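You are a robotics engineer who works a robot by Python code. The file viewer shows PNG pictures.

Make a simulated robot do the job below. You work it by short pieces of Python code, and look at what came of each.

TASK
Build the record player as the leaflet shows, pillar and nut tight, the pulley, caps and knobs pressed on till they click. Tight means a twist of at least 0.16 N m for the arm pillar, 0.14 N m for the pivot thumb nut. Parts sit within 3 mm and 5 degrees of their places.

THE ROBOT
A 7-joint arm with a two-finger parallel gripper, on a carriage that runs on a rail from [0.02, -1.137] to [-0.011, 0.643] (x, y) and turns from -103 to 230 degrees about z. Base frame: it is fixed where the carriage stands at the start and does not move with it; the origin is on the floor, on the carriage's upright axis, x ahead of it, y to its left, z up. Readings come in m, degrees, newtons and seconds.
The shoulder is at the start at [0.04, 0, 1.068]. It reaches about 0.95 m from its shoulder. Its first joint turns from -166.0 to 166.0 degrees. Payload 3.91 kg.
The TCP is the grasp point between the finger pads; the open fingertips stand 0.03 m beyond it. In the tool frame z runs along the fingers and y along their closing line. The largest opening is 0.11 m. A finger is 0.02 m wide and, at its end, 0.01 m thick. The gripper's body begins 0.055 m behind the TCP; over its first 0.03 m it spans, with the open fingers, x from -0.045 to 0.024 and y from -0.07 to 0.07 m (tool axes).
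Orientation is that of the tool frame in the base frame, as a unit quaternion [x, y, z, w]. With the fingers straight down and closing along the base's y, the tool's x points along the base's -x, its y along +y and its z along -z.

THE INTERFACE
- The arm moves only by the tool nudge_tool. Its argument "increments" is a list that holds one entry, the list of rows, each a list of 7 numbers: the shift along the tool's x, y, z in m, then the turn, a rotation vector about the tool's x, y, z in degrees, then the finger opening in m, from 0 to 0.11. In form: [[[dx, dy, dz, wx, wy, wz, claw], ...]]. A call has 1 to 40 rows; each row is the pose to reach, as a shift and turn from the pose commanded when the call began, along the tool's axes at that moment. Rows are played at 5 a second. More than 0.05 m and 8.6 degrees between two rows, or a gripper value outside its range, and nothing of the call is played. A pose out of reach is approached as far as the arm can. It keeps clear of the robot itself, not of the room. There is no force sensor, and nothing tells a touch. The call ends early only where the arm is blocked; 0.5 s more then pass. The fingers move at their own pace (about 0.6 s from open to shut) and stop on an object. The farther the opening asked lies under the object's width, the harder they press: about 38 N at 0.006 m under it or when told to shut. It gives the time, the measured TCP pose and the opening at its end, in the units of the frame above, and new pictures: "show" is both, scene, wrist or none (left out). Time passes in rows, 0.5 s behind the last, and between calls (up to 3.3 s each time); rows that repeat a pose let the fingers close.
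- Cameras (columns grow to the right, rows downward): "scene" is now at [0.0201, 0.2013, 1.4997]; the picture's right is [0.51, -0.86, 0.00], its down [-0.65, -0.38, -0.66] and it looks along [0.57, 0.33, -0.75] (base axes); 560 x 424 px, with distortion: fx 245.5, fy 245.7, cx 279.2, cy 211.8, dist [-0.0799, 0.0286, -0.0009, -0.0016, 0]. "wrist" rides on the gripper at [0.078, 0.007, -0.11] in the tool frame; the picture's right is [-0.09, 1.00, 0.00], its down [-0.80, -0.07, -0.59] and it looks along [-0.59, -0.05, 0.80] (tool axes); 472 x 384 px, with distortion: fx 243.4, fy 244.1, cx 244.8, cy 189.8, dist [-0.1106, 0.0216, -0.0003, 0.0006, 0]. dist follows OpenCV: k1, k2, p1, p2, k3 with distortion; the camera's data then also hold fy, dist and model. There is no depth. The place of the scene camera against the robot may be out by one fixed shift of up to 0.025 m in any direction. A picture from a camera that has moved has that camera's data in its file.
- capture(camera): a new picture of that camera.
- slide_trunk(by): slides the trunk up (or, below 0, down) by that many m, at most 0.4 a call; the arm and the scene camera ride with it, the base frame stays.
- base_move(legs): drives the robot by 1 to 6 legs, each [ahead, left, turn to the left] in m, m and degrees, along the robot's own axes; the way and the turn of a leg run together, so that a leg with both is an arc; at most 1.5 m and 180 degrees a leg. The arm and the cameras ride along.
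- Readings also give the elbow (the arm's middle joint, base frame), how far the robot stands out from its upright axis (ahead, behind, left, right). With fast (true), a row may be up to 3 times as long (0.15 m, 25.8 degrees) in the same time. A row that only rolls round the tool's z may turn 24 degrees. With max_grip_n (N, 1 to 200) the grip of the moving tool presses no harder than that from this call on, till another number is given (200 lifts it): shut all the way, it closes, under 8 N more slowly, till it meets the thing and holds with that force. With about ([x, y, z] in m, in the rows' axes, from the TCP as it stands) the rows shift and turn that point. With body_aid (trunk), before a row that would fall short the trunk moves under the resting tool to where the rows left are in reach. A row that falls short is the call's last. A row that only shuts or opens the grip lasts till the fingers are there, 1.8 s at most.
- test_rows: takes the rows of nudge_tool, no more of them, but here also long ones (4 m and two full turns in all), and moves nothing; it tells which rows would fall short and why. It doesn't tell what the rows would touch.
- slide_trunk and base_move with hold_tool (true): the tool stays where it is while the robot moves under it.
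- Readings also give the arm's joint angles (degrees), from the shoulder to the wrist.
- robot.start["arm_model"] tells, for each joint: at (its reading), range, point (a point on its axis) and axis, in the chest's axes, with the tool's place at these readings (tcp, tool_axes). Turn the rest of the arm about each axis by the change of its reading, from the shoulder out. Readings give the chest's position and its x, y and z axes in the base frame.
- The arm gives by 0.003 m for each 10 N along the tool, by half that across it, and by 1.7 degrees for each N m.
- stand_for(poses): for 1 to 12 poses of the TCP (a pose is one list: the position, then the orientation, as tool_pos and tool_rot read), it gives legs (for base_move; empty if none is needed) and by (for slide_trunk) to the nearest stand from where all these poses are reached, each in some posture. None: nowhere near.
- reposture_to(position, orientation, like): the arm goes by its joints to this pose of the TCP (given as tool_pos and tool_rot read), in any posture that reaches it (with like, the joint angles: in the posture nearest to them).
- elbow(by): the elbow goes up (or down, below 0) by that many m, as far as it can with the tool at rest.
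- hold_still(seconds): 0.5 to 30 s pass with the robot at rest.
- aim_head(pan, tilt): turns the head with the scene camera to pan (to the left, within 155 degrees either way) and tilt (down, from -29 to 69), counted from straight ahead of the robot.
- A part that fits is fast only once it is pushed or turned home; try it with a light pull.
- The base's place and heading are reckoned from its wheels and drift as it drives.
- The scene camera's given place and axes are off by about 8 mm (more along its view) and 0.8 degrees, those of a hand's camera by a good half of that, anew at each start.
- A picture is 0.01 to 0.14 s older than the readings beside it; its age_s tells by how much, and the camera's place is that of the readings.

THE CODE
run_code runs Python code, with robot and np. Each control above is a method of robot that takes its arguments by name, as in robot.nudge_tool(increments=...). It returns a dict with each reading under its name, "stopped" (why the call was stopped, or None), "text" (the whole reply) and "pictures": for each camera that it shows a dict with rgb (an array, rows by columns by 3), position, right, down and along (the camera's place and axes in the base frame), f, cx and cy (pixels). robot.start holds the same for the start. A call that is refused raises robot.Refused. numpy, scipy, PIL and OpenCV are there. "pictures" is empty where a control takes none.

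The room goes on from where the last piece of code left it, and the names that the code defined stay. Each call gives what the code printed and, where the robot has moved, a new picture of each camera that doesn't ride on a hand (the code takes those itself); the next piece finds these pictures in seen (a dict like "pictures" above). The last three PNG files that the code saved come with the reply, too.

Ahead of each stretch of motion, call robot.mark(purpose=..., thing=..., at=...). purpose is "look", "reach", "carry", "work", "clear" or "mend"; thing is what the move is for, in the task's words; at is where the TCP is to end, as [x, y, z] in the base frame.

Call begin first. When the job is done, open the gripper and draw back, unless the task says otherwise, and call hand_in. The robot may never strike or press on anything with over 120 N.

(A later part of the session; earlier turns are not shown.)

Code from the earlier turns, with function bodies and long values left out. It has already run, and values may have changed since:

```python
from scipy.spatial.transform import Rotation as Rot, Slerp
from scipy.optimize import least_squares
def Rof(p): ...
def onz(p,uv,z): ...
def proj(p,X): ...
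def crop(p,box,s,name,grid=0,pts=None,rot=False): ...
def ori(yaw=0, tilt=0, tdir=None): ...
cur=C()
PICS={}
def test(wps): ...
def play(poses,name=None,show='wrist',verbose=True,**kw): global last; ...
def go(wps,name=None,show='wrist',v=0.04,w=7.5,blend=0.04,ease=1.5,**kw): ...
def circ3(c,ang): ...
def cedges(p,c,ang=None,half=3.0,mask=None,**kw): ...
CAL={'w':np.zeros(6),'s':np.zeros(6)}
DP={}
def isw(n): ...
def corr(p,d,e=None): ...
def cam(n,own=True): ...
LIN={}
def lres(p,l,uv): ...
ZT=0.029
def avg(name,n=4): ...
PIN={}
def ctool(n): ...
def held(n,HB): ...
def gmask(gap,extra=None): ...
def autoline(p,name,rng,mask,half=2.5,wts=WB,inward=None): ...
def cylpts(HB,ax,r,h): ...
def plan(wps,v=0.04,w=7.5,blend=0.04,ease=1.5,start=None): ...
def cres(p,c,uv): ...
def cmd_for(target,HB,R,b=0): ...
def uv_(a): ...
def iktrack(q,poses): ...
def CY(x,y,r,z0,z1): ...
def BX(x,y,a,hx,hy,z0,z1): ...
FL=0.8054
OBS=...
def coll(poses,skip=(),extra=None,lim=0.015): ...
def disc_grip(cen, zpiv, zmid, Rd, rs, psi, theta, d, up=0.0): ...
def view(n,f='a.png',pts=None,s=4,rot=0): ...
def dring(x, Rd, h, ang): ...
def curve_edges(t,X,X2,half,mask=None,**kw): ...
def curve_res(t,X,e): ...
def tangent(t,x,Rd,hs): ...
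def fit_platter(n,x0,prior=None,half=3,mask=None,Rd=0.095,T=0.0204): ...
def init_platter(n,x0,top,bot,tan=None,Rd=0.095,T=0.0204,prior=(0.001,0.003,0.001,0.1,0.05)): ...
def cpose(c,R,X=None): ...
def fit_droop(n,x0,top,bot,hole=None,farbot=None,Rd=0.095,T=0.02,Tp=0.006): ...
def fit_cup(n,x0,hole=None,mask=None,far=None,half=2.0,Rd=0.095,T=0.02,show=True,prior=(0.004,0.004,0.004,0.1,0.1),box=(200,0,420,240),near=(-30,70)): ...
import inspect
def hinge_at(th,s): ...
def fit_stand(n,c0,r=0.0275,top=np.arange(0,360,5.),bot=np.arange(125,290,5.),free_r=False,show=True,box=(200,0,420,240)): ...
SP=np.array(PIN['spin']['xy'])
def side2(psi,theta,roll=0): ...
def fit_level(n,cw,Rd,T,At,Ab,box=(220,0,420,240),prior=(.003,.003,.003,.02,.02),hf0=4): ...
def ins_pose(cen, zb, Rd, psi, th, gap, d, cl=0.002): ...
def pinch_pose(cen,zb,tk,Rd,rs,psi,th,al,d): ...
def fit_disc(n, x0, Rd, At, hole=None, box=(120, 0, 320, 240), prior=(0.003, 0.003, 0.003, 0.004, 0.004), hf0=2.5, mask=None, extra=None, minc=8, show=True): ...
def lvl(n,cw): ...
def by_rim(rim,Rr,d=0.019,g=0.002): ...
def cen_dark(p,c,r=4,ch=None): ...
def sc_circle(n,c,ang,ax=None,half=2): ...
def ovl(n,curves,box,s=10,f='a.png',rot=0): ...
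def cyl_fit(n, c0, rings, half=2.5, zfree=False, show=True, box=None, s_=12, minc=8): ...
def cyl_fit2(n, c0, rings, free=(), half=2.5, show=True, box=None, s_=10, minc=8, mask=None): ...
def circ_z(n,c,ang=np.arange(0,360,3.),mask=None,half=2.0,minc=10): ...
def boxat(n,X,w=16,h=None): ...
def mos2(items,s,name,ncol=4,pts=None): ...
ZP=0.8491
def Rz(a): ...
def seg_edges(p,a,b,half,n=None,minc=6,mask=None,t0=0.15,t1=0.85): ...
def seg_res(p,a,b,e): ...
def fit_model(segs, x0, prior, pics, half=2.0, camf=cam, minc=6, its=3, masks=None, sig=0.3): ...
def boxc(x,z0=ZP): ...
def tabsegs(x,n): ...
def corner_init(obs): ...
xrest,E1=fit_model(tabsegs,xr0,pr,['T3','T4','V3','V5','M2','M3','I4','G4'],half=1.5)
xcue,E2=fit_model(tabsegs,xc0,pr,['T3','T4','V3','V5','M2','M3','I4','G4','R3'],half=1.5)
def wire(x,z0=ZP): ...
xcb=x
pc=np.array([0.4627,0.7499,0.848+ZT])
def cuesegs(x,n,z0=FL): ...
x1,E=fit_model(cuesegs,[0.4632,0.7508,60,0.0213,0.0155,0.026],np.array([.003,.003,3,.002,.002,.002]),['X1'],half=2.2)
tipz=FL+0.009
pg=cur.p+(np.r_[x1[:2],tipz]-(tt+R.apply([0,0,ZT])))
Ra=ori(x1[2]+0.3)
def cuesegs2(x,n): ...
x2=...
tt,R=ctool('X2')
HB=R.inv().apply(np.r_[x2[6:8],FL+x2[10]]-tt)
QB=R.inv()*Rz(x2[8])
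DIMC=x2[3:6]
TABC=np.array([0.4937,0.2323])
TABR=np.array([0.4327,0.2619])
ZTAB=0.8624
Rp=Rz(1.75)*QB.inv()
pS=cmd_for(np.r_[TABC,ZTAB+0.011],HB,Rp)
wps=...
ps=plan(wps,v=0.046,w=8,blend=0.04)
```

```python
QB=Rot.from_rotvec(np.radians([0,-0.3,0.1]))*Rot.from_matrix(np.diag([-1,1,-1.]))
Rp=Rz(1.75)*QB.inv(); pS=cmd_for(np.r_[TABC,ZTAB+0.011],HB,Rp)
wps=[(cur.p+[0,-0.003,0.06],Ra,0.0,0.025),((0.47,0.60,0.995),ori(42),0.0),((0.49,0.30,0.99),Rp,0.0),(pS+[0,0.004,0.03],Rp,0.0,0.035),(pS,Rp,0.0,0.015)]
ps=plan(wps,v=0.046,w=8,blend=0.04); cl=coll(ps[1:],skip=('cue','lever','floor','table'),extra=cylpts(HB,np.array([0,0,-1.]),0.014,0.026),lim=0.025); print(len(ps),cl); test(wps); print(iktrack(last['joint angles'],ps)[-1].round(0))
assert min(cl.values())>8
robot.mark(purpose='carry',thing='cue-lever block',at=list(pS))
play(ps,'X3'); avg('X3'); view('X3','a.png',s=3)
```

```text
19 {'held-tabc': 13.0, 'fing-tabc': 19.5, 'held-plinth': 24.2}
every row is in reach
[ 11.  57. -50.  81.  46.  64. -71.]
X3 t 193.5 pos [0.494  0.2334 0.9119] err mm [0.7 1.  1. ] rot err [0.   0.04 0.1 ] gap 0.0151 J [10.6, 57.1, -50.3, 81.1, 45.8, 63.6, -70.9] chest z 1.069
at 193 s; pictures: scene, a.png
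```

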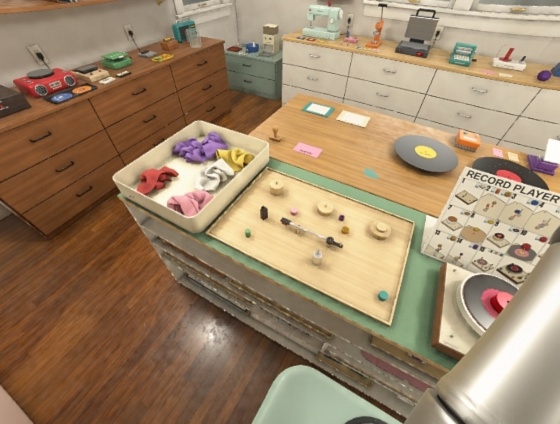

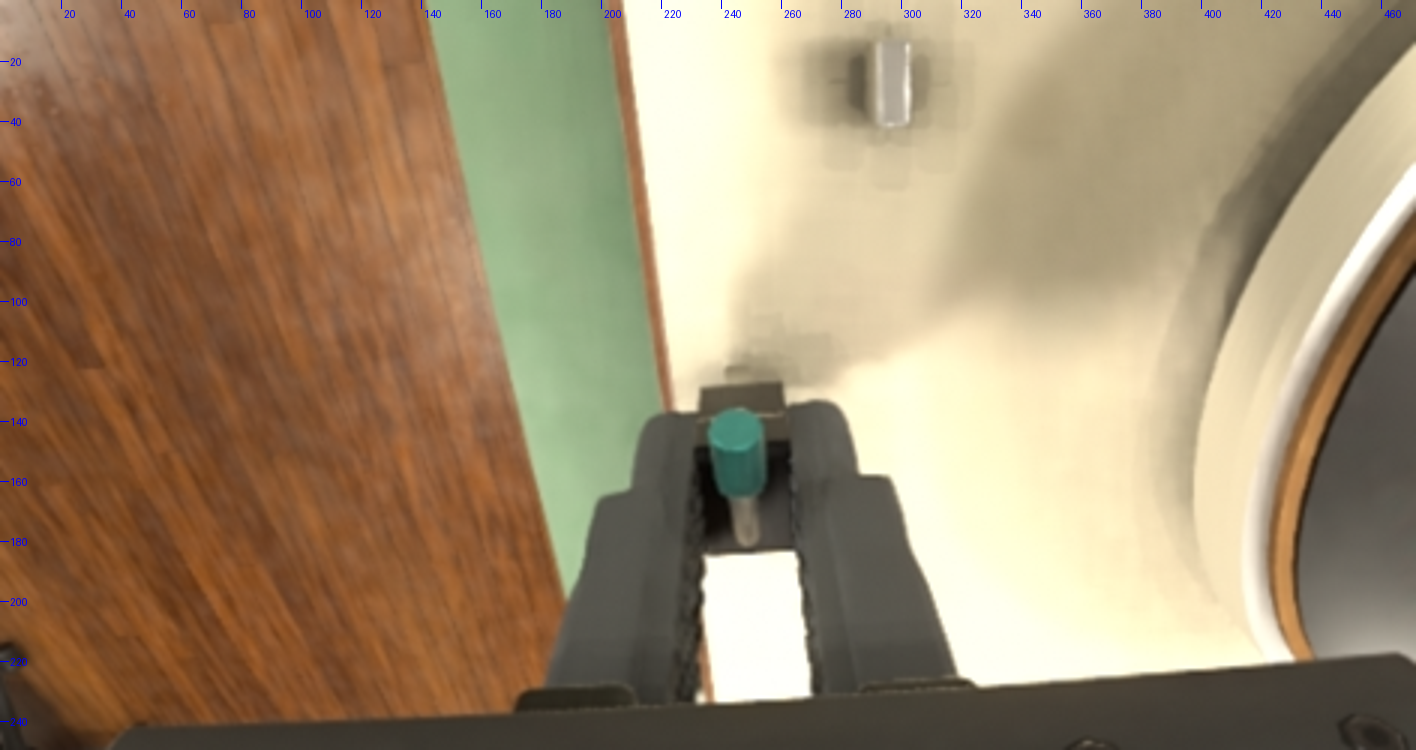

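```python
p=cam('X3'); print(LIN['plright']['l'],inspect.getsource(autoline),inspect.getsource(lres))
crop(p,(270,0,325,55),16,'a.png',grid=5,pts=proj(p,wire(xrest)))
hb=held('X3',HB); 
crop(p,(215,105,280,150),16,'b.png',grid=5,pts=np.vstack([proj(p,wire(xcue)),proj(p,wire(np.r_[hb[:2],1.75,DIMC],hb[2]))])); print(hb)
```

```text
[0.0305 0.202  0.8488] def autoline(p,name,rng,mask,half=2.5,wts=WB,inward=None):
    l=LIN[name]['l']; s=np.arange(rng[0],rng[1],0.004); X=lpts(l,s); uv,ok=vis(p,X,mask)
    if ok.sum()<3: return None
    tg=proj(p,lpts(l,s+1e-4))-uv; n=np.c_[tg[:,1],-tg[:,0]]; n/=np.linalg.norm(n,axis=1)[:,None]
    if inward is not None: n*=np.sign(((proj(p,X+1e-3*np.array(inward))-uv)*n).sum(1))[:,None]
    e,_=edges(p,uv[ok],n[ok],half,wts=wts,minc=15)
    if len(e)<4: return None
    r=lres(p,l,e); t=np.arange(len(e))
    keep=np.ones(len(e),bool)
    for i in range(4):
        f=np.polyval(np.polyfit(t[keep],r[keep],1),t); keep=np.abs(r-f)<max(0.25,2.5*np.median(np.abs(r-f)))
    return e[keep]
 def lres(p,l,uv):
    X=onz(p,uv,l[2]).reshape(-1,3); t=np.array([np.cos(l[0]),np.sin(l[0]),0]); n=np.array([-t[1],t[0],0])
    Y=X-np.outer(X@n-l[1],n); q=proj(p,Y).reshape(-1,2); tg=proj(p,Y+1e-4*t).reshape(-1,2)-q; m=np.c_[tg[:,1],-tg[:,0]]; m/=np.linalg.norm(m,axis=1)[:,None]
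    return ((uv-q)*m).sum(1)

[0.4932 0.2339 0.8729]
at 193 s; pictures: a.png, b.png
```

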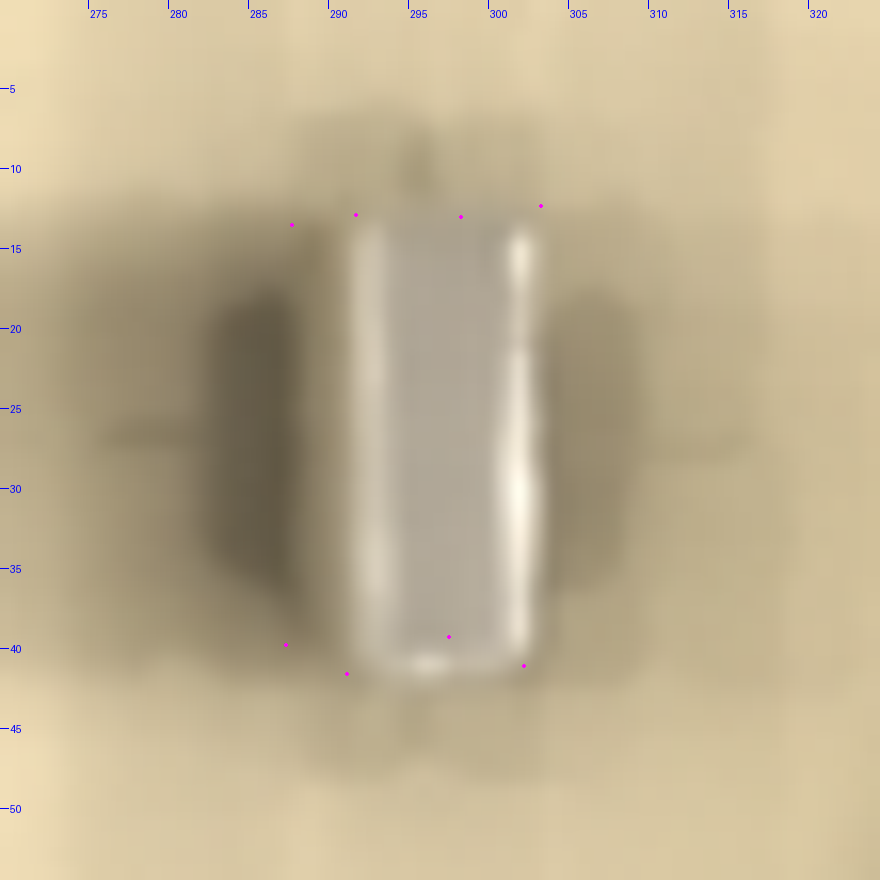

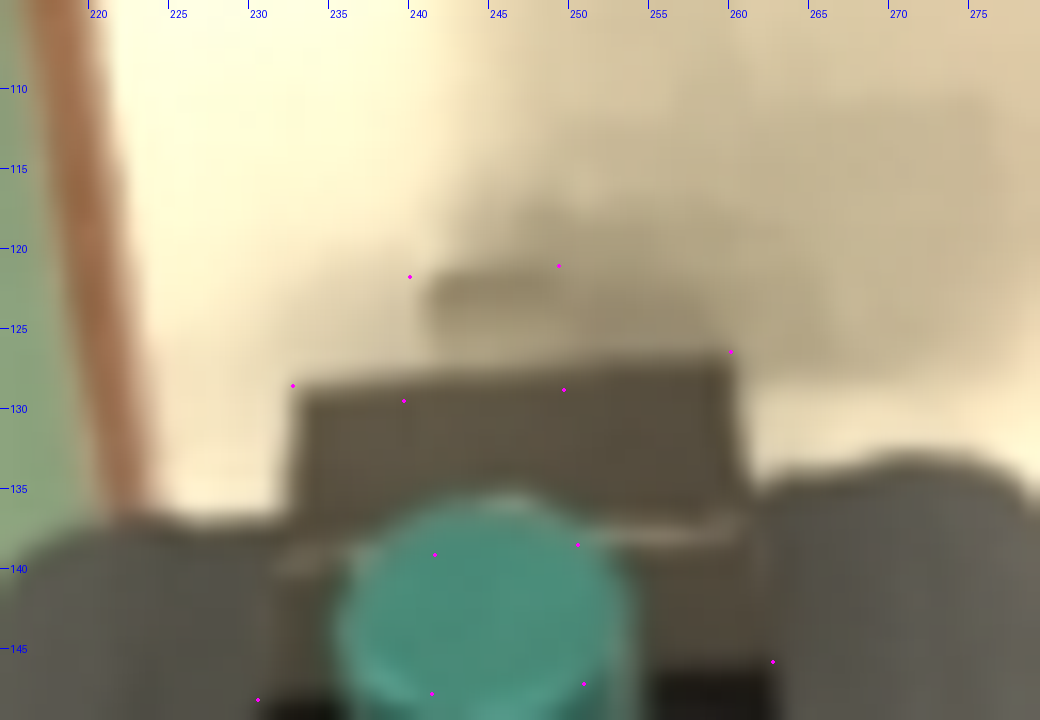

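```python
im=PICS['X3']['f32']
print(np.arange(237,256)); print(np.round(im[123:126,237:256].mean(0).sum(1)/3)); print(np.round(im[123:126,237:256,0].mean(0)-im[123:126,237:256,2].mean(0)))
print(np.arange(117,128)); print(np.round(im[117:128,243:249].mean(1).sum(1)/3))
e=autoline(p,'plright',(0.40,0.50),gmask(0.015),2.0,inward=(0,1,0)); print('plright res',lres(p,LIN['plright']['l'],e).round(2))
print('tab foot',onz(p,np.array([[241.0,121.7],[250.0,121.1]]),ZP), 'block front foot',onz(p,np.array([[232.8,128.7],[260.2,126.5]]),hb[2]))
print(circ_z('X3',[*SP,0.8913,0.095],mask=gmask(0.015)))
```

```text
[237 238 239 240 241 242 243 244 245 246 247 248 249 250 251 252 253 254 255]
[198. 195. 192. 189. 165. 142. 137. 138. 138. 138. 138. 137. 137. 137. 136. 133. 133. 134. 135.]
[48. 47. 46. 46. 46. 45. 44. 44. 43. 44. 43. 43. 42. 42. 41. 41. 40. 40. 40.]
[117 118 119 120 121 122 123 124 125 126 127]
[185. 176. 172. 168. 153. 131. 130. 138. 145. 151. 144.]
plright res [1.53 1.36 1.39 1.38 1.21 1.18 1.29 1.3  1.22 1.16 0.88 0.9  0.95 0.93 0.75 0.61 0.5  0.5 ]
tab foot [[0.4872 0.2298 0.8491]
 [0.4871 0.2358 0.8491]] block front foot [[0.4824 0.2256 0.8729]
 [0.4818 0.2415 0.8729]]
X3 circle [0.4825 0.4242 0.0958] 16 0.04
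[0.4825 0.4242 0.0958]
at 193 s; pictures: none, as the robot has not moved
```

```python
def tab_ref(n,xt,show=False):
    # the top outline of a free tab, seen from above: shift of the picture's frame
    def sg(x,n_):
        c=boxc(np.r_[x[:2],1.75,xt[3:6]]); return [(c(-1,-1,.95),c(1,-1,.95)),(c(-1,1,.95),c(1,1,.95)),(c(1,-1,.95),c(1,1,.95))]
    x,E=fit_model(sg,xt[:2],np.array([.003,.003]),[n],half=2.2,minc=8); return x
ref3=tab_ref('X3',xrest)
pa_=cur.p.copy(); d_=np.array([0.0004,-0.00095,0])
robot.mark(purpose='carry',thing='cue-lever block',at=list(pa_+d_+[0,0,ZP-hb[2]]))
go([(pa_+d_+[0,0,-0.006],Rp,0.0,0.005),(pa_+d_+[0,0,ZTAB-0.0042-hb[2]],Rp,0.0,0.003)],'X4',blend=0.002); avg('X4')
ref4=tab_ref('X4',xrest); h4=held('X4',HB); print('held',h4,'rel to tab',(h4[:2]-(ref4-ref3)-[0.4936,0.2330])*1e3,'cmd z',(cur.p+Rp.apply(HB))[2])
crop(PICS['X4'],(205,0,335,190),6,'a.png',grid=10)
```

```text
fit [0.4328 0.2621] 
 sd [0.0001 0.0001] cost 2.9
{'X3': [0.1, -0.1, -0.1]}
X4 t 195.0 pos [0.4933 0.2323 0.8962] err mm [-0.4  0.9 -0.1] rot err [0.   0.04 0.1 ] gap 0.0151 J [11.3, 58.3, -49.2, 81.0, 46.4, 62.2, -71.1] chest z 1.069
fit [0.4333 0.2617] 
 sd [0.0001 0.0001] cost 1.8
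{'X4': [-0.1, 0.1, -0.0]}
held [0.4944 0.232  0.8573] rel to tab [ 0.1806 -0.5651] cmd z 0.8587367187694536
at 195 s; pictures: scene, a.png
```

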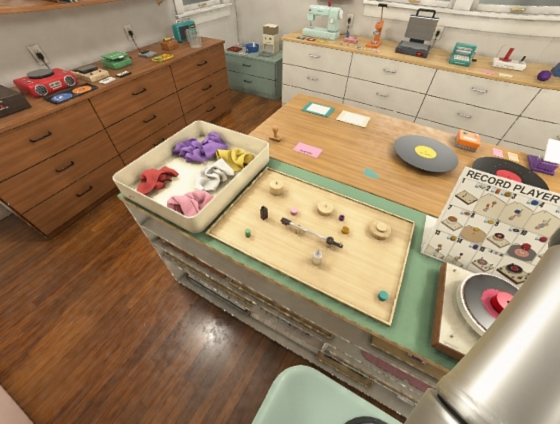

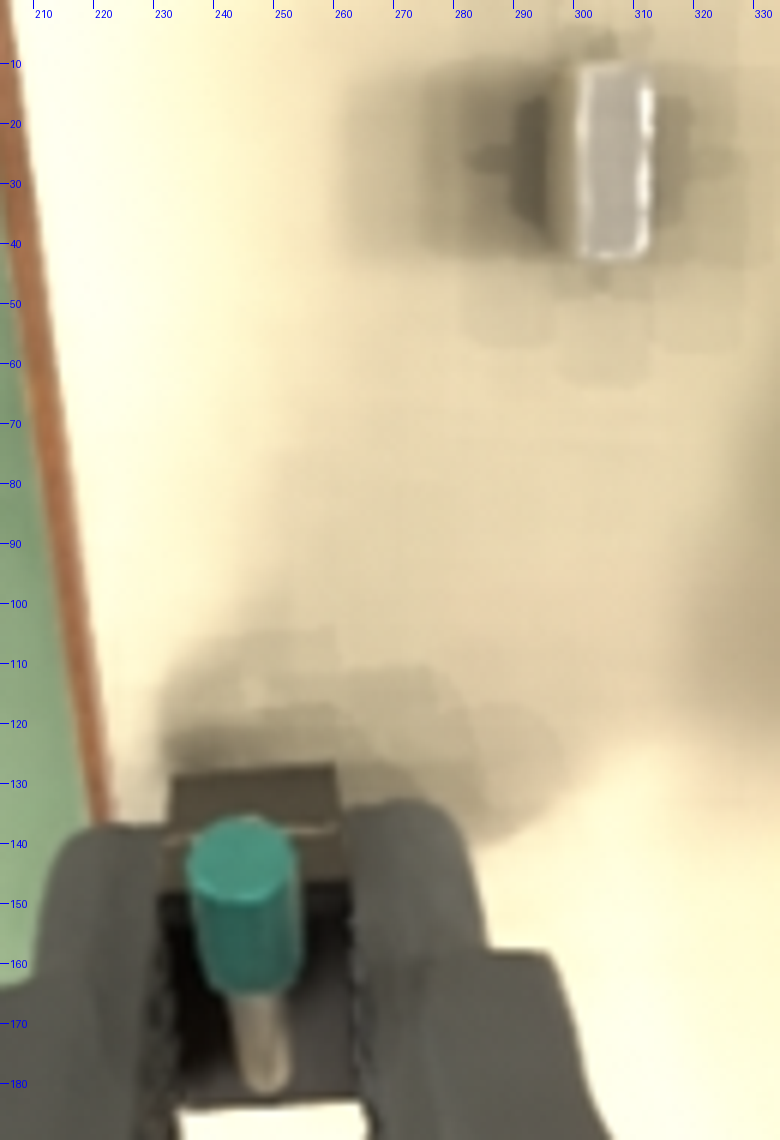

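```python
pn=cur.p+[-0.0001,0.0003,ZP-0.8575]   # foot on the plinth, no force
robot.mark(purpose='work',thing='cue-lever block',at=list(pn))
go([(pn+[0,0,-0.004],Rp,0.0)],'X5',v=0.004); avg('X5')
print('foot z',held('X5',HB)[2],'commanded',(cur.p+Rp.apply(HB))[2]); crop(PICS['X5'],(205,100,295,200),10,'a.png',grid=10)
```

```text
X5 t 196.2 pos [0.495  0.2327 0.8868] err mm [1.4 1.  2.9] rot err [-0.11  0.04  0.1 ] gap 0.0151 J [11.6, 59.0, -48.5, 81.1, 46.7, 61.3, -71.3] chest z 1.0692
foot z 0.8482082062770617 commanded 0.8463367187694535
at 196 s; pictures: scene, a.png
```

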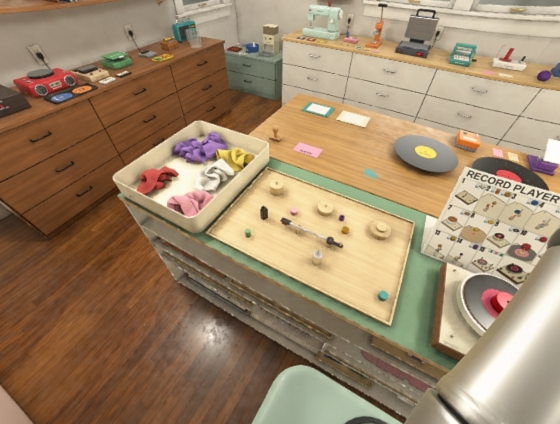

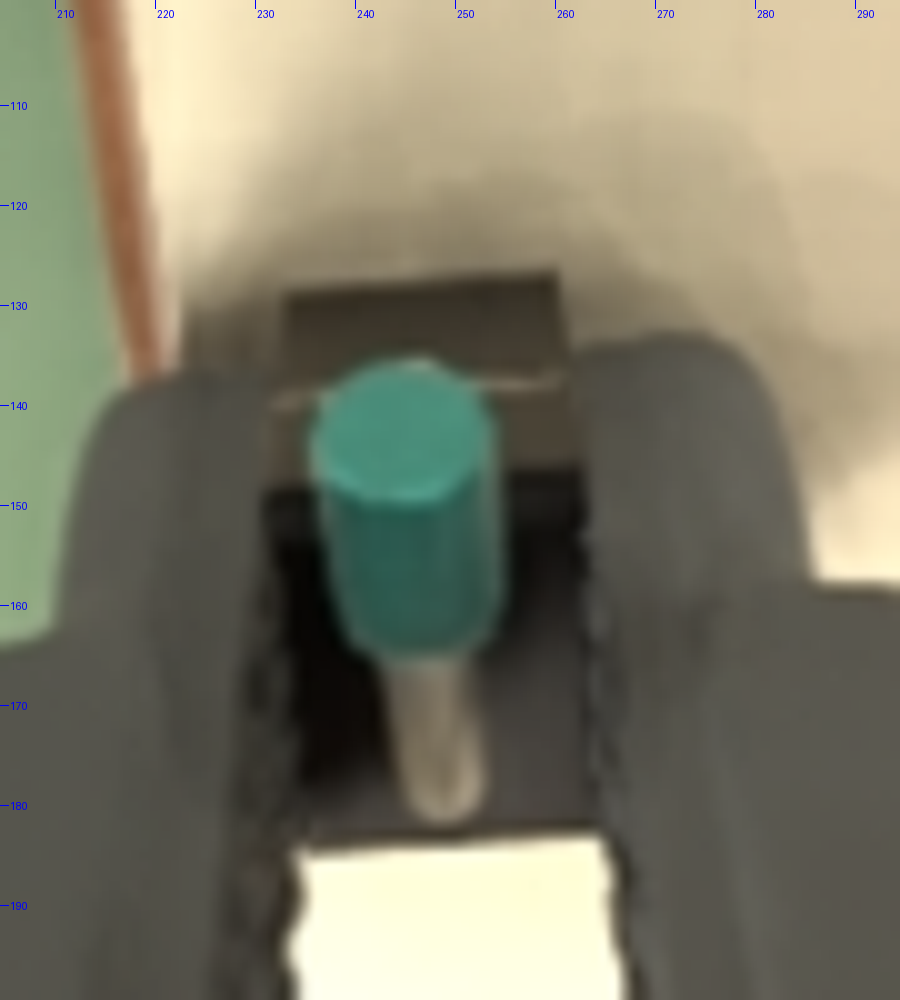

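```python
OBS['cue']=CY(*TABC,0.014,0.84,0.875); OBS['lever']=CY(TABC[0]-0.014,TABC[1],0.012,0.875,0.902); del OBS['tabc']
RST=np.array([0.487,1.1397]); Ra=ori(-16); pc=np.r_[RST,0.870+ZT]
robot.mark(purpose='clear',thing='cue-lever block',at=list(pn+[0,0,0.06]))
ps=[(pn,Rp,0.032),(pn,Rp,0.032)]
wps=[(pn+[0,0.001,0.065],Rp,0.032,0.03),((0.485,0.36,0.995),ori(0),0.034),((0.48,0.70,0.995),ori(-8),0.034),(pc+[0,-0.03,0.05],Ra,0.034),(pc,Ra,0.034,0.02)]
ps+=plan(wps,v=0.047,w=8,blend=0.03,start=ps[-1]); cl=coll(ps[5:],skip=('table',),lim=0.025); print(len(ps),cl); test(wps); print(iktrack(last['joint angles'],ps)[-1].round(0))
assert min(cl.values())>8
play(ps[:5]+ps[5:],'Y1') if False else None
robot.mark(purpose='reach',thing='arm rest',at=list(pc))
play(ps,'Y1'); avg('Y1'); view('Y1','a.png',s=3); xb0=np.r_[RST,-16,0.022,0.016,0.045]; crop(PICS['Y1'],(205,80,295,180),10,'b.png',grid=10,pts=proj(cam('Y1'),wire(xb0,FL)))
```

```text
28 {'fing-rest': 15.8}
every row is in reach
[-70.  70. -54.  57.  52.  74.  42.]
Y1 t 202.2 pos [0.4869 1.1381 0.8989] err mm [-0.1 -1.6 -0.1] rot err [-0.23  0.03 -0.1 ] gap 0.0338 J [-70.5, 69.8, -54.1, 56.5, 51.9, 74.4, 41.7] chest z 1.0686
at 202 s; pictures: scene, a.png, b.png
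```

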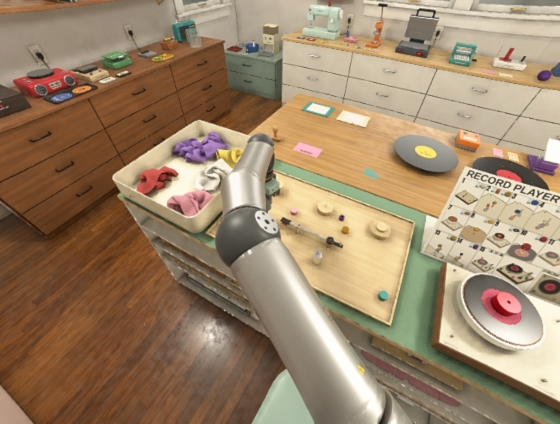

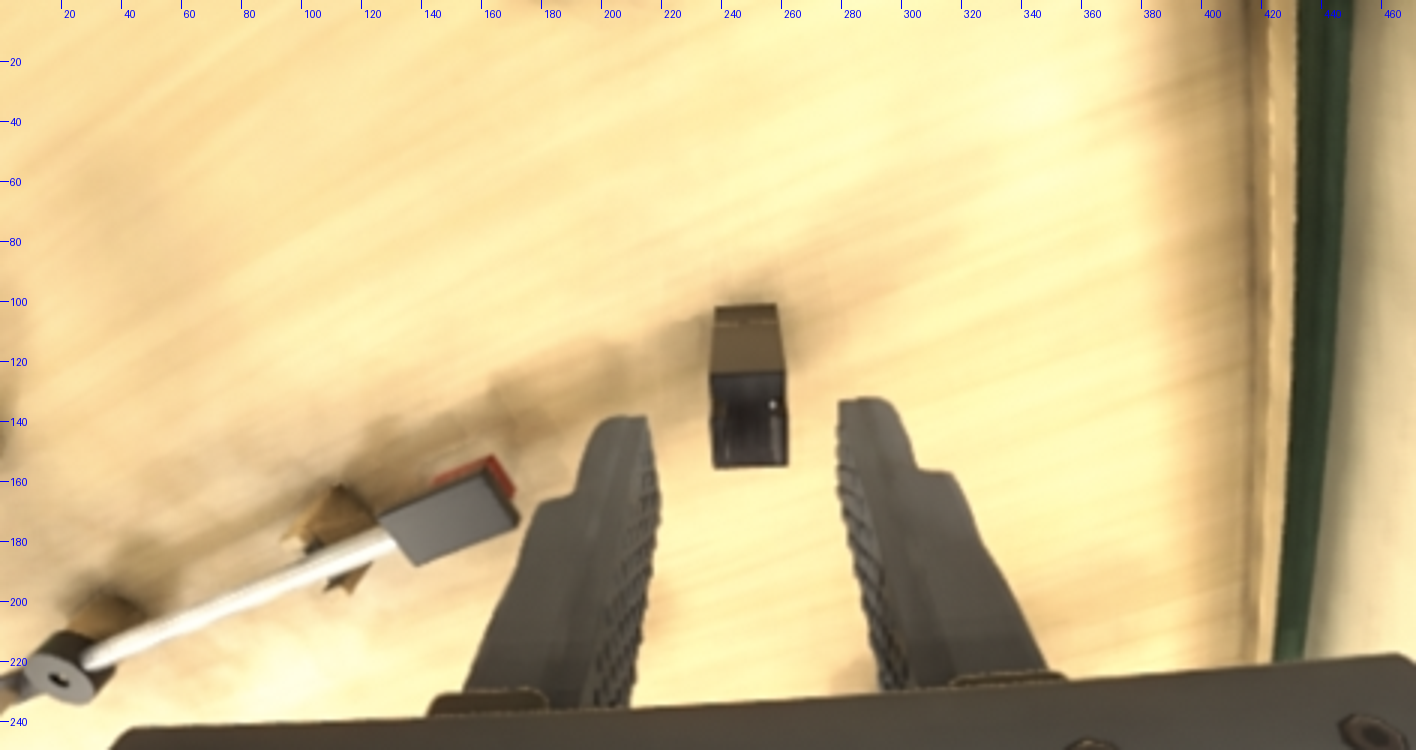

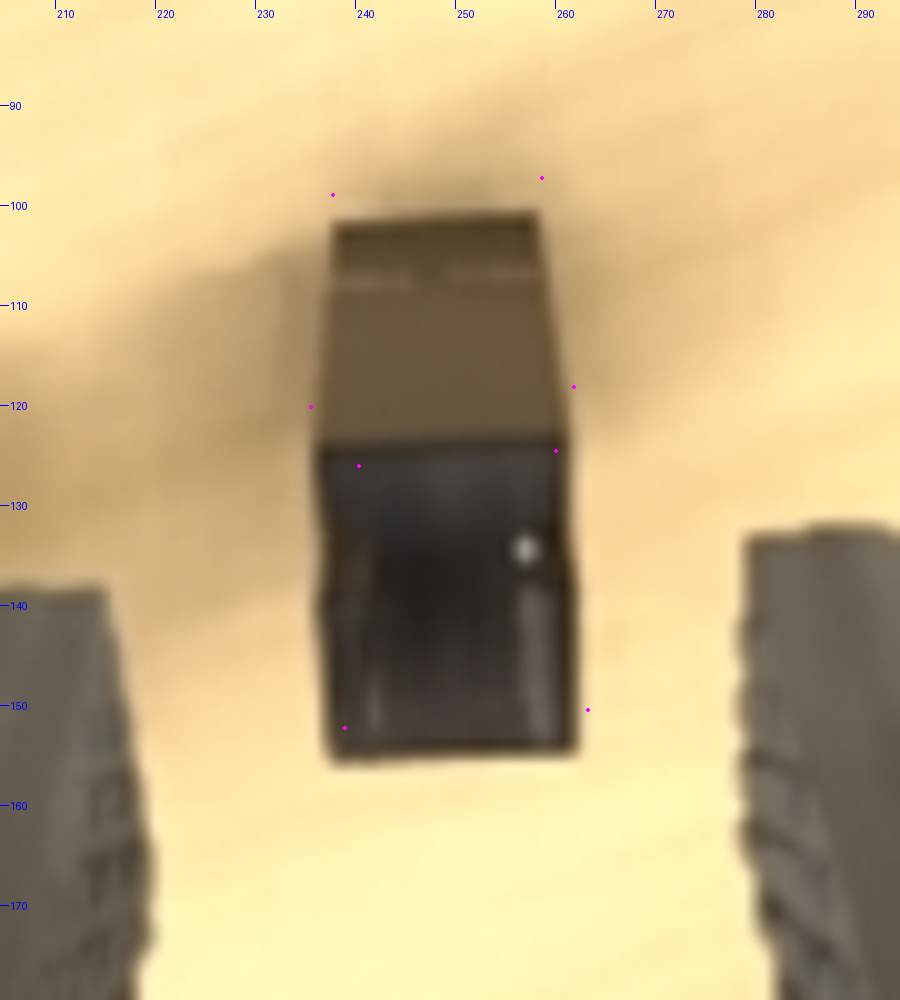

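```python
def restsegs(x,n,z0=FL):
    c=boxc(x,z0); mix=lambda a,b,t0,t1:(a+(b-a)*t0,a+(b-a)*t1)
    return [(c(-1,-1,0),c(-1,1,0)),(c(-1,-1,1),c(-1,1,1)),(c(-1,-1,0),c(-1,-1,1)),(c(-1,1,0),c(-1,1,1)),mix(c(1,-1,1),c(1,1,1),0.2,0.8),mix(c(-1,-1,1),c(1,-1,1),0,0.35),mix(c(-1,1,1),c(1,1,1),0,0.35)]
x1,E=fit_model(restsegs,[0.489,1.1388,-18,0.022,0.0158,0.046],np.array([.003,.003,4,.002,.002,.003]),['Y1'],half=2.2)
tt,R=ctool('Y1'); tipz=FL+0.024
pg=cur.p+(np.r_[x1[:2],tipz]-(tt+R.apply([0,0,ZT]))); Ra=ori(x1[2]); print(pg,x1[2])
assert abs(x1[2]+17)<5
robot.mark(purpose='reach',thing='arm rest',at=list(pg))
play(plan([(pg,Ra,0.034)],v=0.012)+[(pg,Ra,0.0)],'Y2'); avg('Y2')
crop(PICS['Y2'],(205,100,295,205),9,'b.png',grid=10,pts=proj(cam('Y2'),wire(x1,FL)))
```

```text
fit [  0.4891   1.1385 -17.6928   0.0221   0.0158   0.0459] 
 sd [0.0002 0.0002 1.0715 0.0002 0.0001 0.0005] cost 0.8
{'Y1': [0.0, -0.0, -0.0, -0.0, 0.0, 0.0, 0.0]}
[0.4885 1.1401 0.86  ] -17.692807510262252
Y2 t 204.0 pos [0.488  1.1408 0.8604] err mm [-0.5  0.7  0.4] rot err [-0.24 -0.08  0.09] gap 0.0154 J [-70.2, 73.2, -53.7, 56.0, 54.1, 72.1, 42.8] chest z 1.068
at 204 s; pictures: scene, b.png
```

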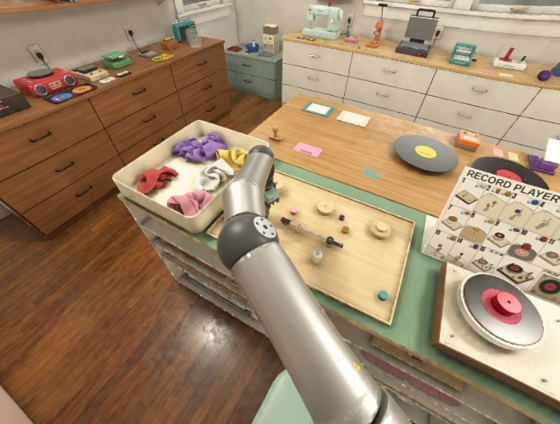

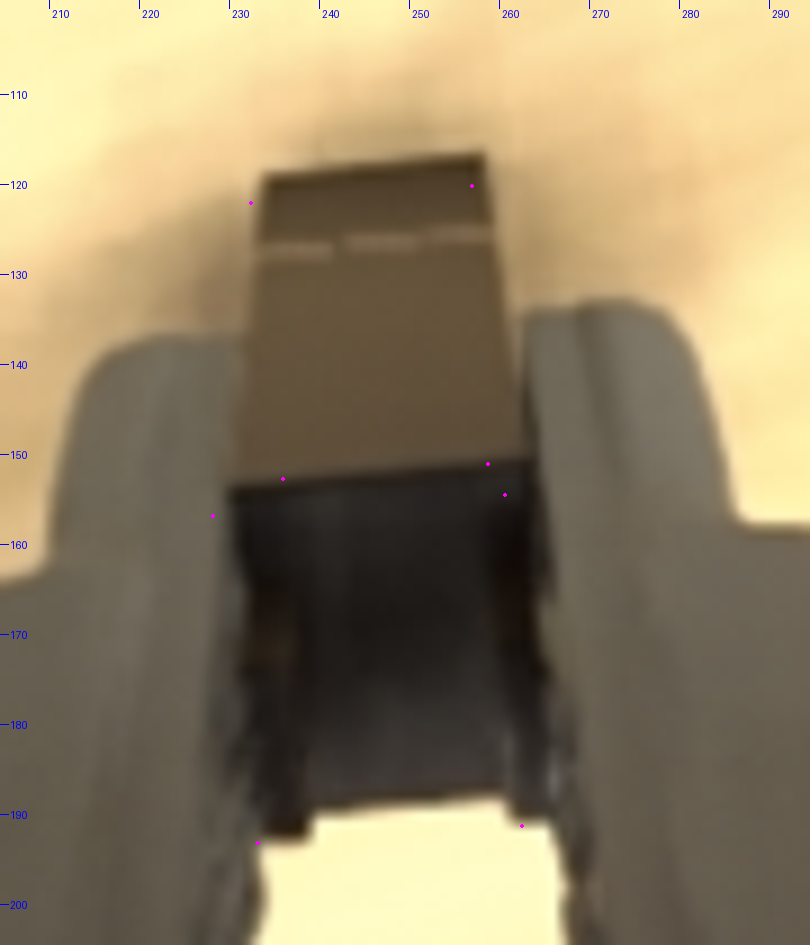

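```python
def restsegs2(x,n):
    if n=='Y1': return restsegs(x[:6],n,FL+x[9])
    c=boxc(np.r_[x[6:9],x[3:6]],FL+x[10]); mix=lambda a,b,t0,t1:(a+(b-a)*t0,a+(b-a)*t1)
    return [(c(-1,-1,0),c(-1,1,0)),(c(-1,-1,1),c(-1,1,1)),(c(-1,-1,0),c(-1,-1,0.45)),(c(-1,1,0),c(-1,1,0.45)),mix(c(1,-1,1),c(1,1,1),0.22,0.78)]
x2,E=fit_model(restsegs2,np.r_[x1,x1[:2]+Rz(-17.7).apply([-0.002,0.001,0])[:2],x1[2],0,0],np.array([.003,.003,3,.002,.002,.002,.003,.003,3,.0006,.0006]),['Y1','Y2'],half=2.0)
tt,R=ctool('Y2'); HB=R.inv().apply(np.r_[x2[6:8],FL+x2[10]]-tt); QB=R.inv()*Rz(x2[8]); rel=np.degrees((QB*Rot.from_matrix(np.diag([-1,1,-1.])).inv()).as_rotvec()); print('HB',HB*1e3,'rel',rel); DIMR=x2[3:6]
QB=Rot.from_rotvec(np.radians([0,rel[1]*0.7,0.1]))*Rot.from_matrix(np.diag([-1,1,-1.]))
TABR=np.array([0.4328,0.2621]); Rp=Rz(1.75)*QB.inv(); pS=cmd_for(np.r_[TABR,ZTAB+0.015],HB,Rp)+[-0.0003,-0.0008,0]
wps=[(cur.p+[0,-0.003,0.07],Ra,0.0,0.025),((0.47,0.90,1.005),ori(-12),0.0),((0.44,0.33,1.01),Rp,0.0),(pS+[0,0.004,0.03],Rp,0.0,0.035),(pS,Rp,0.0,0.015)]
ps=plan(wps,v=0.047,w=8,blend=0.04); cl=coll(ps[1:],skip=('rest','floor','table'),extra=cylpts(HB,np.array([0,0,-1.]),0.014,0.05),lim=0.025); print(len(ps),cl); test(wps); print(iktrack(last['joint angles'],ps)[-1].round(0))
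assert min(cl.values())>8
robot.mark(purpose='carry',thing='arm rest',at=list(pS))
play(ps,'Y3'); avg('Y3'); view('Y3','a.png',s=3); p=cam('Y3'); hb=held('Y3',HB); print(hb)
crop(p,(215,95,280,140),16,'b.png',grid=5,pts=np.vstack([proj(p,wire(np.r_[TABR,1.75,0.013,0.0058,0.0133])),proj(p,wire(np.r_[hb[:2],1.75,DIMR],hb[2]))]))
```

```text
fit [  0.489    1.1385 -17.6909   0.0221   0.0158   0.0462   0.4873   1.1404 -16.504   -0.0002   0.0003] 
 sd [0.0003 0.0002 1.0494 0.0001 0.0001 0.0003 0.0003 0.0002 1.1134 0.0006 0.0005] cost 2.3
{'Y1': [0.1, -0.1, -0.0, -0.0, -0.0, 0.0, 0.0], 'Y2': [-0.1, 0.0, 0.0, -0.0, 0.0]}
HB [-0.3638 -0.024  53.6594] rel [-0.1675 -0.0041 -1.0431]
26 {'held-tabr': 16.3}
every row is in reach
[  7.  48. -52.  97.  44.  58. -76.]
Y3 t 209.7 pos [0.4312 0.2626 0.9295] err mm [-0.9  1.3 -1.6] rot err [ 0.12 -0.12 -0.13] gap 0.0153 J [7.0, 47.6, -51.3, 96.8, 43.3, 57.5, -76.0] chest z 1.0679
[0.4319 0.2613 0.8754]
at 210 s; pictures: scene, a.png, b.png
```

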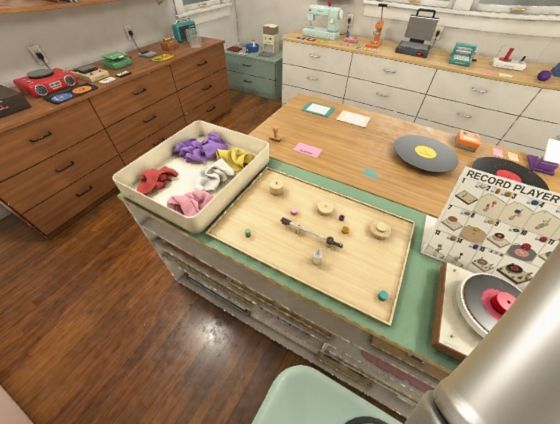

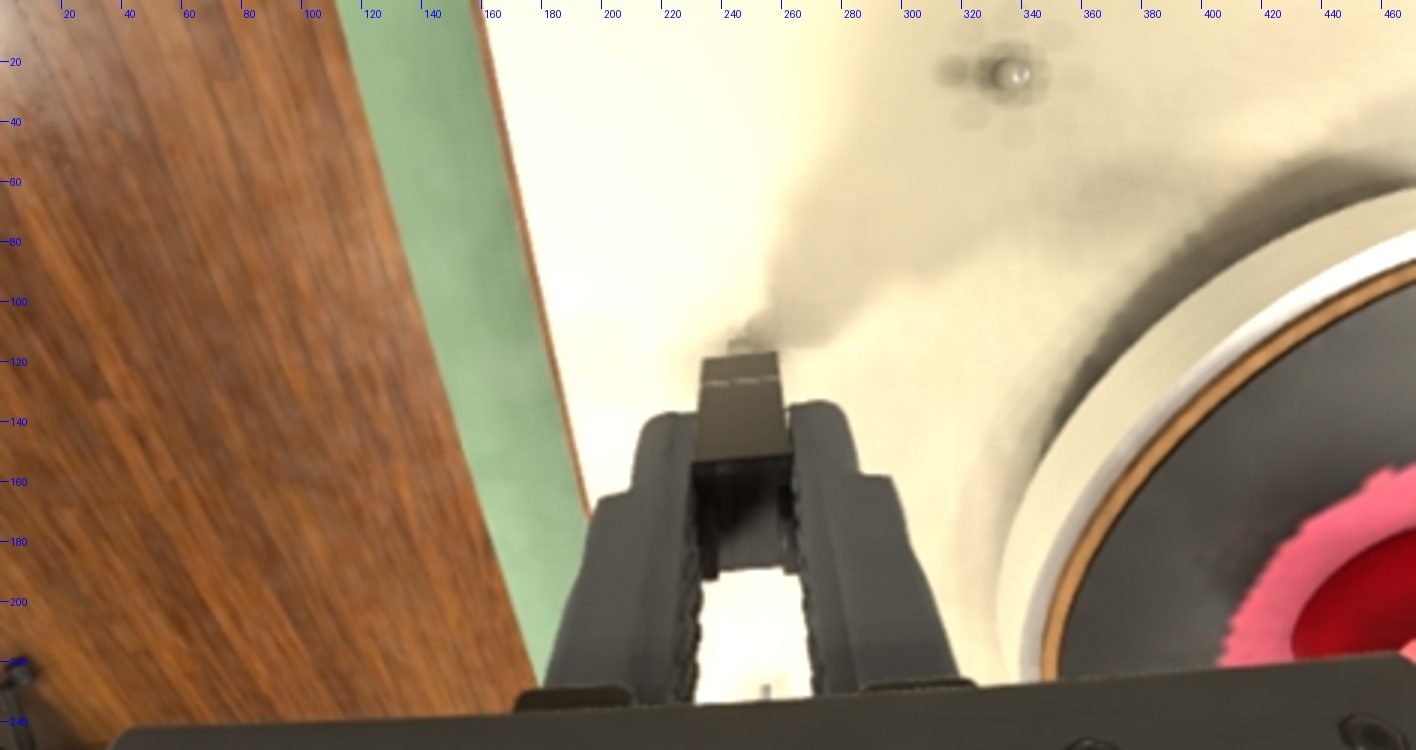

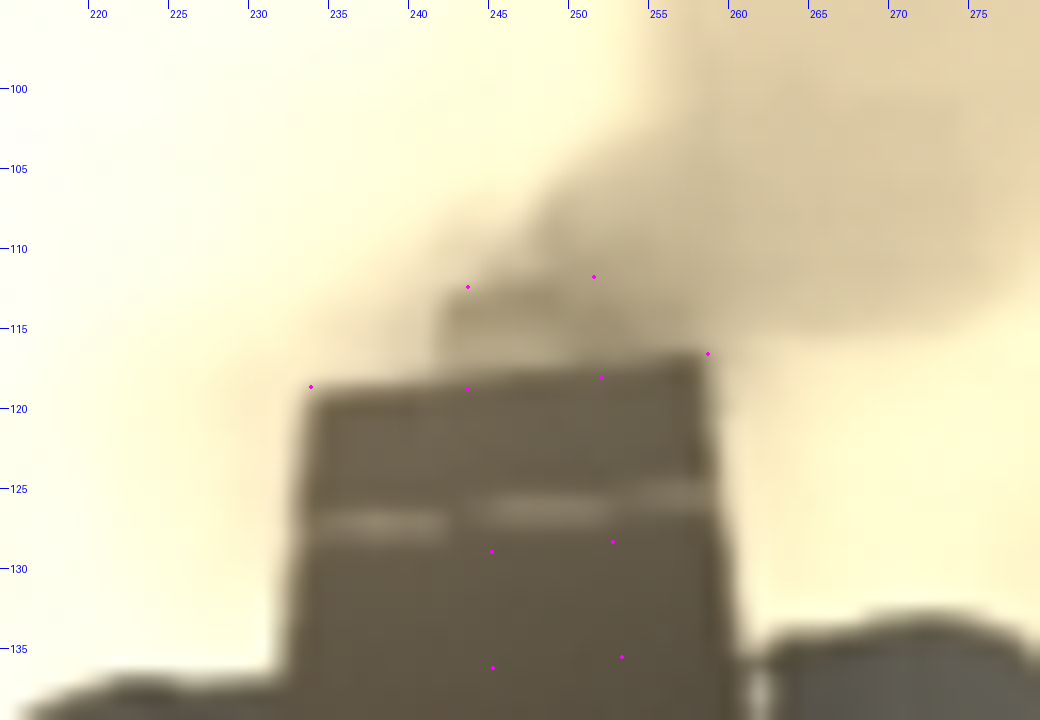

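```python
im=PICS['Y3']['f32']; print(np.round(im[114:117,238:255].mean(0).sum(1)/3)); print(np.round(im[108:118,244:249].mean(1).sum(1)/3))
p=cam('Y3'); print('foot',onz(p,np.array([[241.8,112.6],[250.0,112.0]]),ZP))
print('vol top pred',proj(p,np.r_[PIN['vol']['xy'],0.861]),proj(p,np.r_[PIN['vol']['xy'],ZP]))
crop(p,(320,8,355,40),25,'a.png',grid=5,pts=np.vstack([proj(p,circ3([*PIN['vol']['xy'],0.8605,0.003],np.arange(0,360,30.))),proj(p,circ3([*PIN['vol']['xy'],ZP,0.003],np.arange(180,360,30.)))]))
e=autoline(p,'plright',(0.36,0.48),gmask(0.015),2.5,inward=(0,1,0)); print('plright res',lres(p,LIN['plright']['l'],e).round(2))
print(circ_z('Y3',[*SP,0.8713,0.095],ang=np.arange(180,250,2.),mask=gmask(0.015)))
```

```text
[216. 209. 205. 201. 174. 153. 152. 152. 152. 151. 149. 146. 144. 141. 140. 141. 145.]
[219. 206. 196. 188. 170. 148. 144. 151. 159. 156.]
foot [[0.4264 0.2576 0.8491]
 [0.4263 0.2636 0.8491]]
vol top pred [341.8566  24.0287] [335.4661  23.5094]
plright res [-0.41 -0.42 -0.56 -0.42 -0.61 -0.39 -0.57 -0.63 -0.56 -0.64 -0.68 -0.74 -0.66 -0.7  -0.68 -0.78 -0.79 -0.72 -0.73 -0.75 -0.74 -0.77 -0.83 -0.86 -0.87 -0.87]
Y3 circle [0.4829 0.4215 0.0945] 28 0.04
[0.483  0.4215 0.0945]
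at 210 s; pictures: a.png
```

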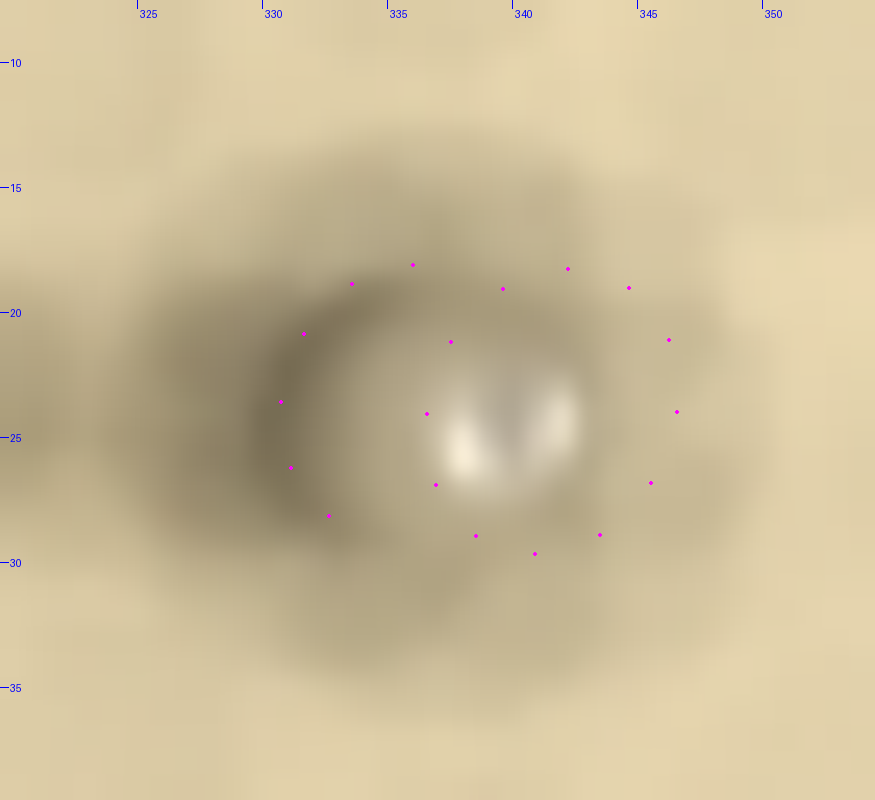

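```python
pa_=cur.p.copy(); d_=np.array([0.0009,-0.0004,0])
robot.mark(purpose='carry',thing='arm rest',at=list(pa_+d_+[0,0,ZP-hb[2]]))
go([(pa_+d_+[0,0,-0.007],Rp,0.0,0.005),(pa_+d_+[0,0,ZTAB-0.0045-hb[2]],Rp,0.0,0.003)],'Y4',blend=0.002); avg('Y4')
h4=held('Y4',HB); print('held',h4,'cmd z',(cur.p+Rp.apply(HB))[2])
mos2([('Y3',(215,105,280,200)),('Y4',(215,105,280,200))],8,'a.png',ncol=2)
```

```text
Y4 t 211.4 pos [0.4315 0.2619 0.9139] err mm [-1.5  1.   0.4] rot err [ 0.23  0.   -0.13] gap 0.0153 J [7.8, 49.0, -49.9, 96.8, 44.3, 56.0, -76.4] chest z 1.0679
held [0.4316 0.2624 0.8604] cmd z 0.8598702610618024
at 211 s; pictures: scene, a.png
```

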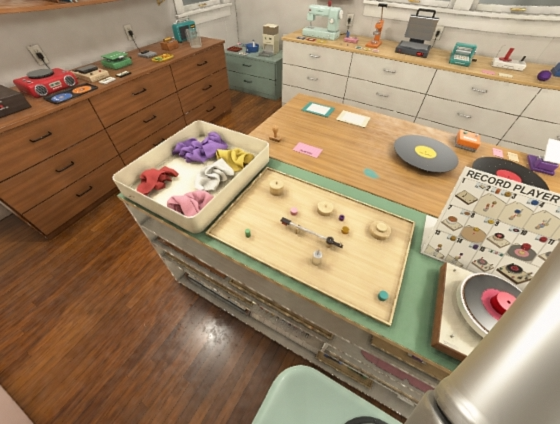

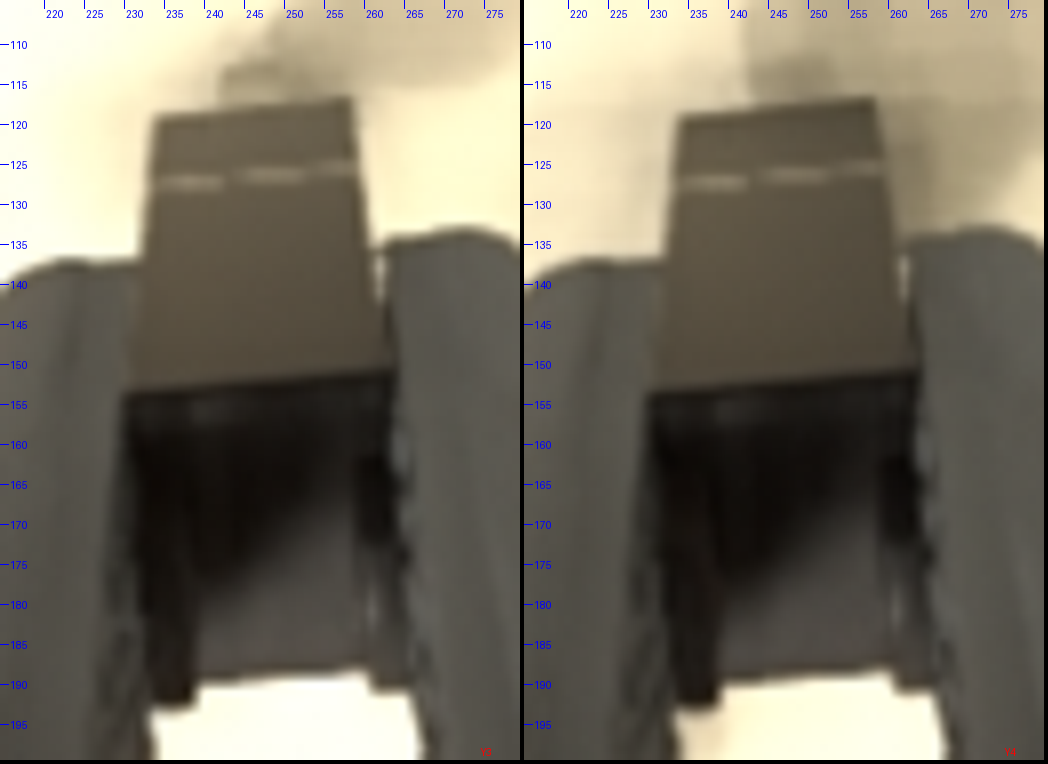

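```python
def relmove(n0,n1,feats,mask):
    # features traced in n0 and n1 (circles and lines of the map); the shift of n1's camera that makes them agree with n0
    def obs(n):
        p=cam(n,False); O=[]
        for kind,a,b in feats:
            if kind=='c': O.append(cedges(p,a,b,3.0,mask=mask,minc=10))
            else: O.append(autoline(p,a,b[0],mask,3.0,inward=b[1]))
        return O
    out=[]
    for n in (n0,n1):
        O=obs(n)
        def f(d):
            q=corr(PICS[n],CAL['w'],d); r=[d/np.r_[[0.002]*3,[np.radians(0.06)]*3]]
            for (kind,a,b),e in zip(feats,O):
                if e is None or len(e)<3: continue
                r.append((cres(q,a,e) if kind=='c' else lres(q,LIN[a]['l'],e))/(0.15*np.sqrt(len(e)/4)))
            return np.concatenate(r)
        s=least_squares(f,np.zeros(6),x_scale=1e-3,loss='soft_l1'); DP[n]=s.x; out.append(ctool(n)[0])
        print(n,np.round(s.x[:3]*1e3,2),'sd',np.round(np.sqrt(np.diag(np.linalg.inv(s.jac.T@s.jac)))[:3]*1e3,2),[None if e is None else len(e) for e in O],round(s.cost,1),'track',np.round((out[-1]-PICS[n]['cp'])*1e3,2))
    return out[1]-out[0]
FE=[('c',[*SP,0.8713,0.095],np.arange(170,262,2.)),('c',[*SP,0.8913,0.095],np.arange(170,280,2.)),('l','plright',((0.36,0.52),(0,1,0))),('c',[0.4835,0.4233,0.9223,0.026],np.arange(150,300,4.))]
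print(relmove('Y3','Y4',FE,gmask(0.015))*1e3,'commanded',(PICS['Y4']['cp']-PICS['Y3']['cp'])*1e3); print(held('Y3',HB),held('Y4',HB))
```

```text
Y3 [0.19 0.61 0.31] sd [0.34 0.11 0.2 ] [34, 36, 26, 0] 57.2 track [-0.37  0.45 -1.65]
Y4 [ 2.4  -1.08 -0.88] sd [0.27 0.09 0.15] [31, 26, 25, 0] 6.1 track [ 0.59  0.32 -0.38]
[  1.8645  -0.5269 -16.2563] commanded [  0.9     -0.4    -17.5297]
[0.4321 0.2619 0.8757] [0.434  0.2614 0.8595]
at 211 s; pictures: none, as the robot has not moved
```

```python
pn=cur.p+[-0.0002,0.0,ZP-0.8595]
robot.mark(purpose='work',thing='arm rest',at=list(pn))
go([(pn+[0,0,-0.0035],Rp,0.0)],'Y5',v=0.004); avg('Y5')
relmove('Y4','Y5',FE,gmask(0.015)); print('foot',held('Y5',HB),'commanded',(cur.p+Rp.apply(HB))[2]); view('Y5','a.png',s=3)
PL_=np.array([0.416,0.8997,0.84]); vis_=[]
for n in PICS:
    if not isw(n): continue
    p=cam(n); c=(PL_-p['position'])@Rof(p); uv=proj(p,PL_)
    if c[2]>0.03 and abs(c[0]/c[2])<1.1 and abs(c[1]/c[2])<0.9 and 10<uv[0]<462 and 5<uv[1]<235: vis_.append((n,round(c[2],3),uv.round().tolist(),n in DP))
print(vis_); mos2([(v[0],boxat(v[0],PL_,48)) for v in sorted(vis_,key=lambda v:v[1])[:6]],5,'b.png',ncol=3)
```

```text
Y5 t 212.6 pos [0.4333 0.2608 0.904 ] err mm [ 0.5 -0.1  4.4] rot err [ 0.12 -0.12 -0.13] gap 0.0153 J [7.8, 50.4, -50.0, 96.9, 46.0, 55.5, -77.5] chest z 1.0682
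Y4 [ 2.4  -1.08 -0.88] sd [0.27 0.09 0.15] [31, 26, 25, 0] 6.1 track [ 0.59  0.32 -0.38]
Y5 [-0.2   0.01  0.33] sd [0.37 0.09 0.17] [27, 17, 25, 0] 5.9 track [0.5  0.16 3.38]
foot [0.4337 0.2612 0.8493] commanded 0.8459702610618024
[('W1', np.float64(0.266), [416.0, 38.0], True), ('G1', np.float64(0.148), [378.0, 83.0], True), ('G2', np.float64(0.101), [438.0, 116.0], True), ('G3', np.float64(0.101), [436.0, 115.0], True)]
at 213 s; pictures: scene, a.png, b.png
```

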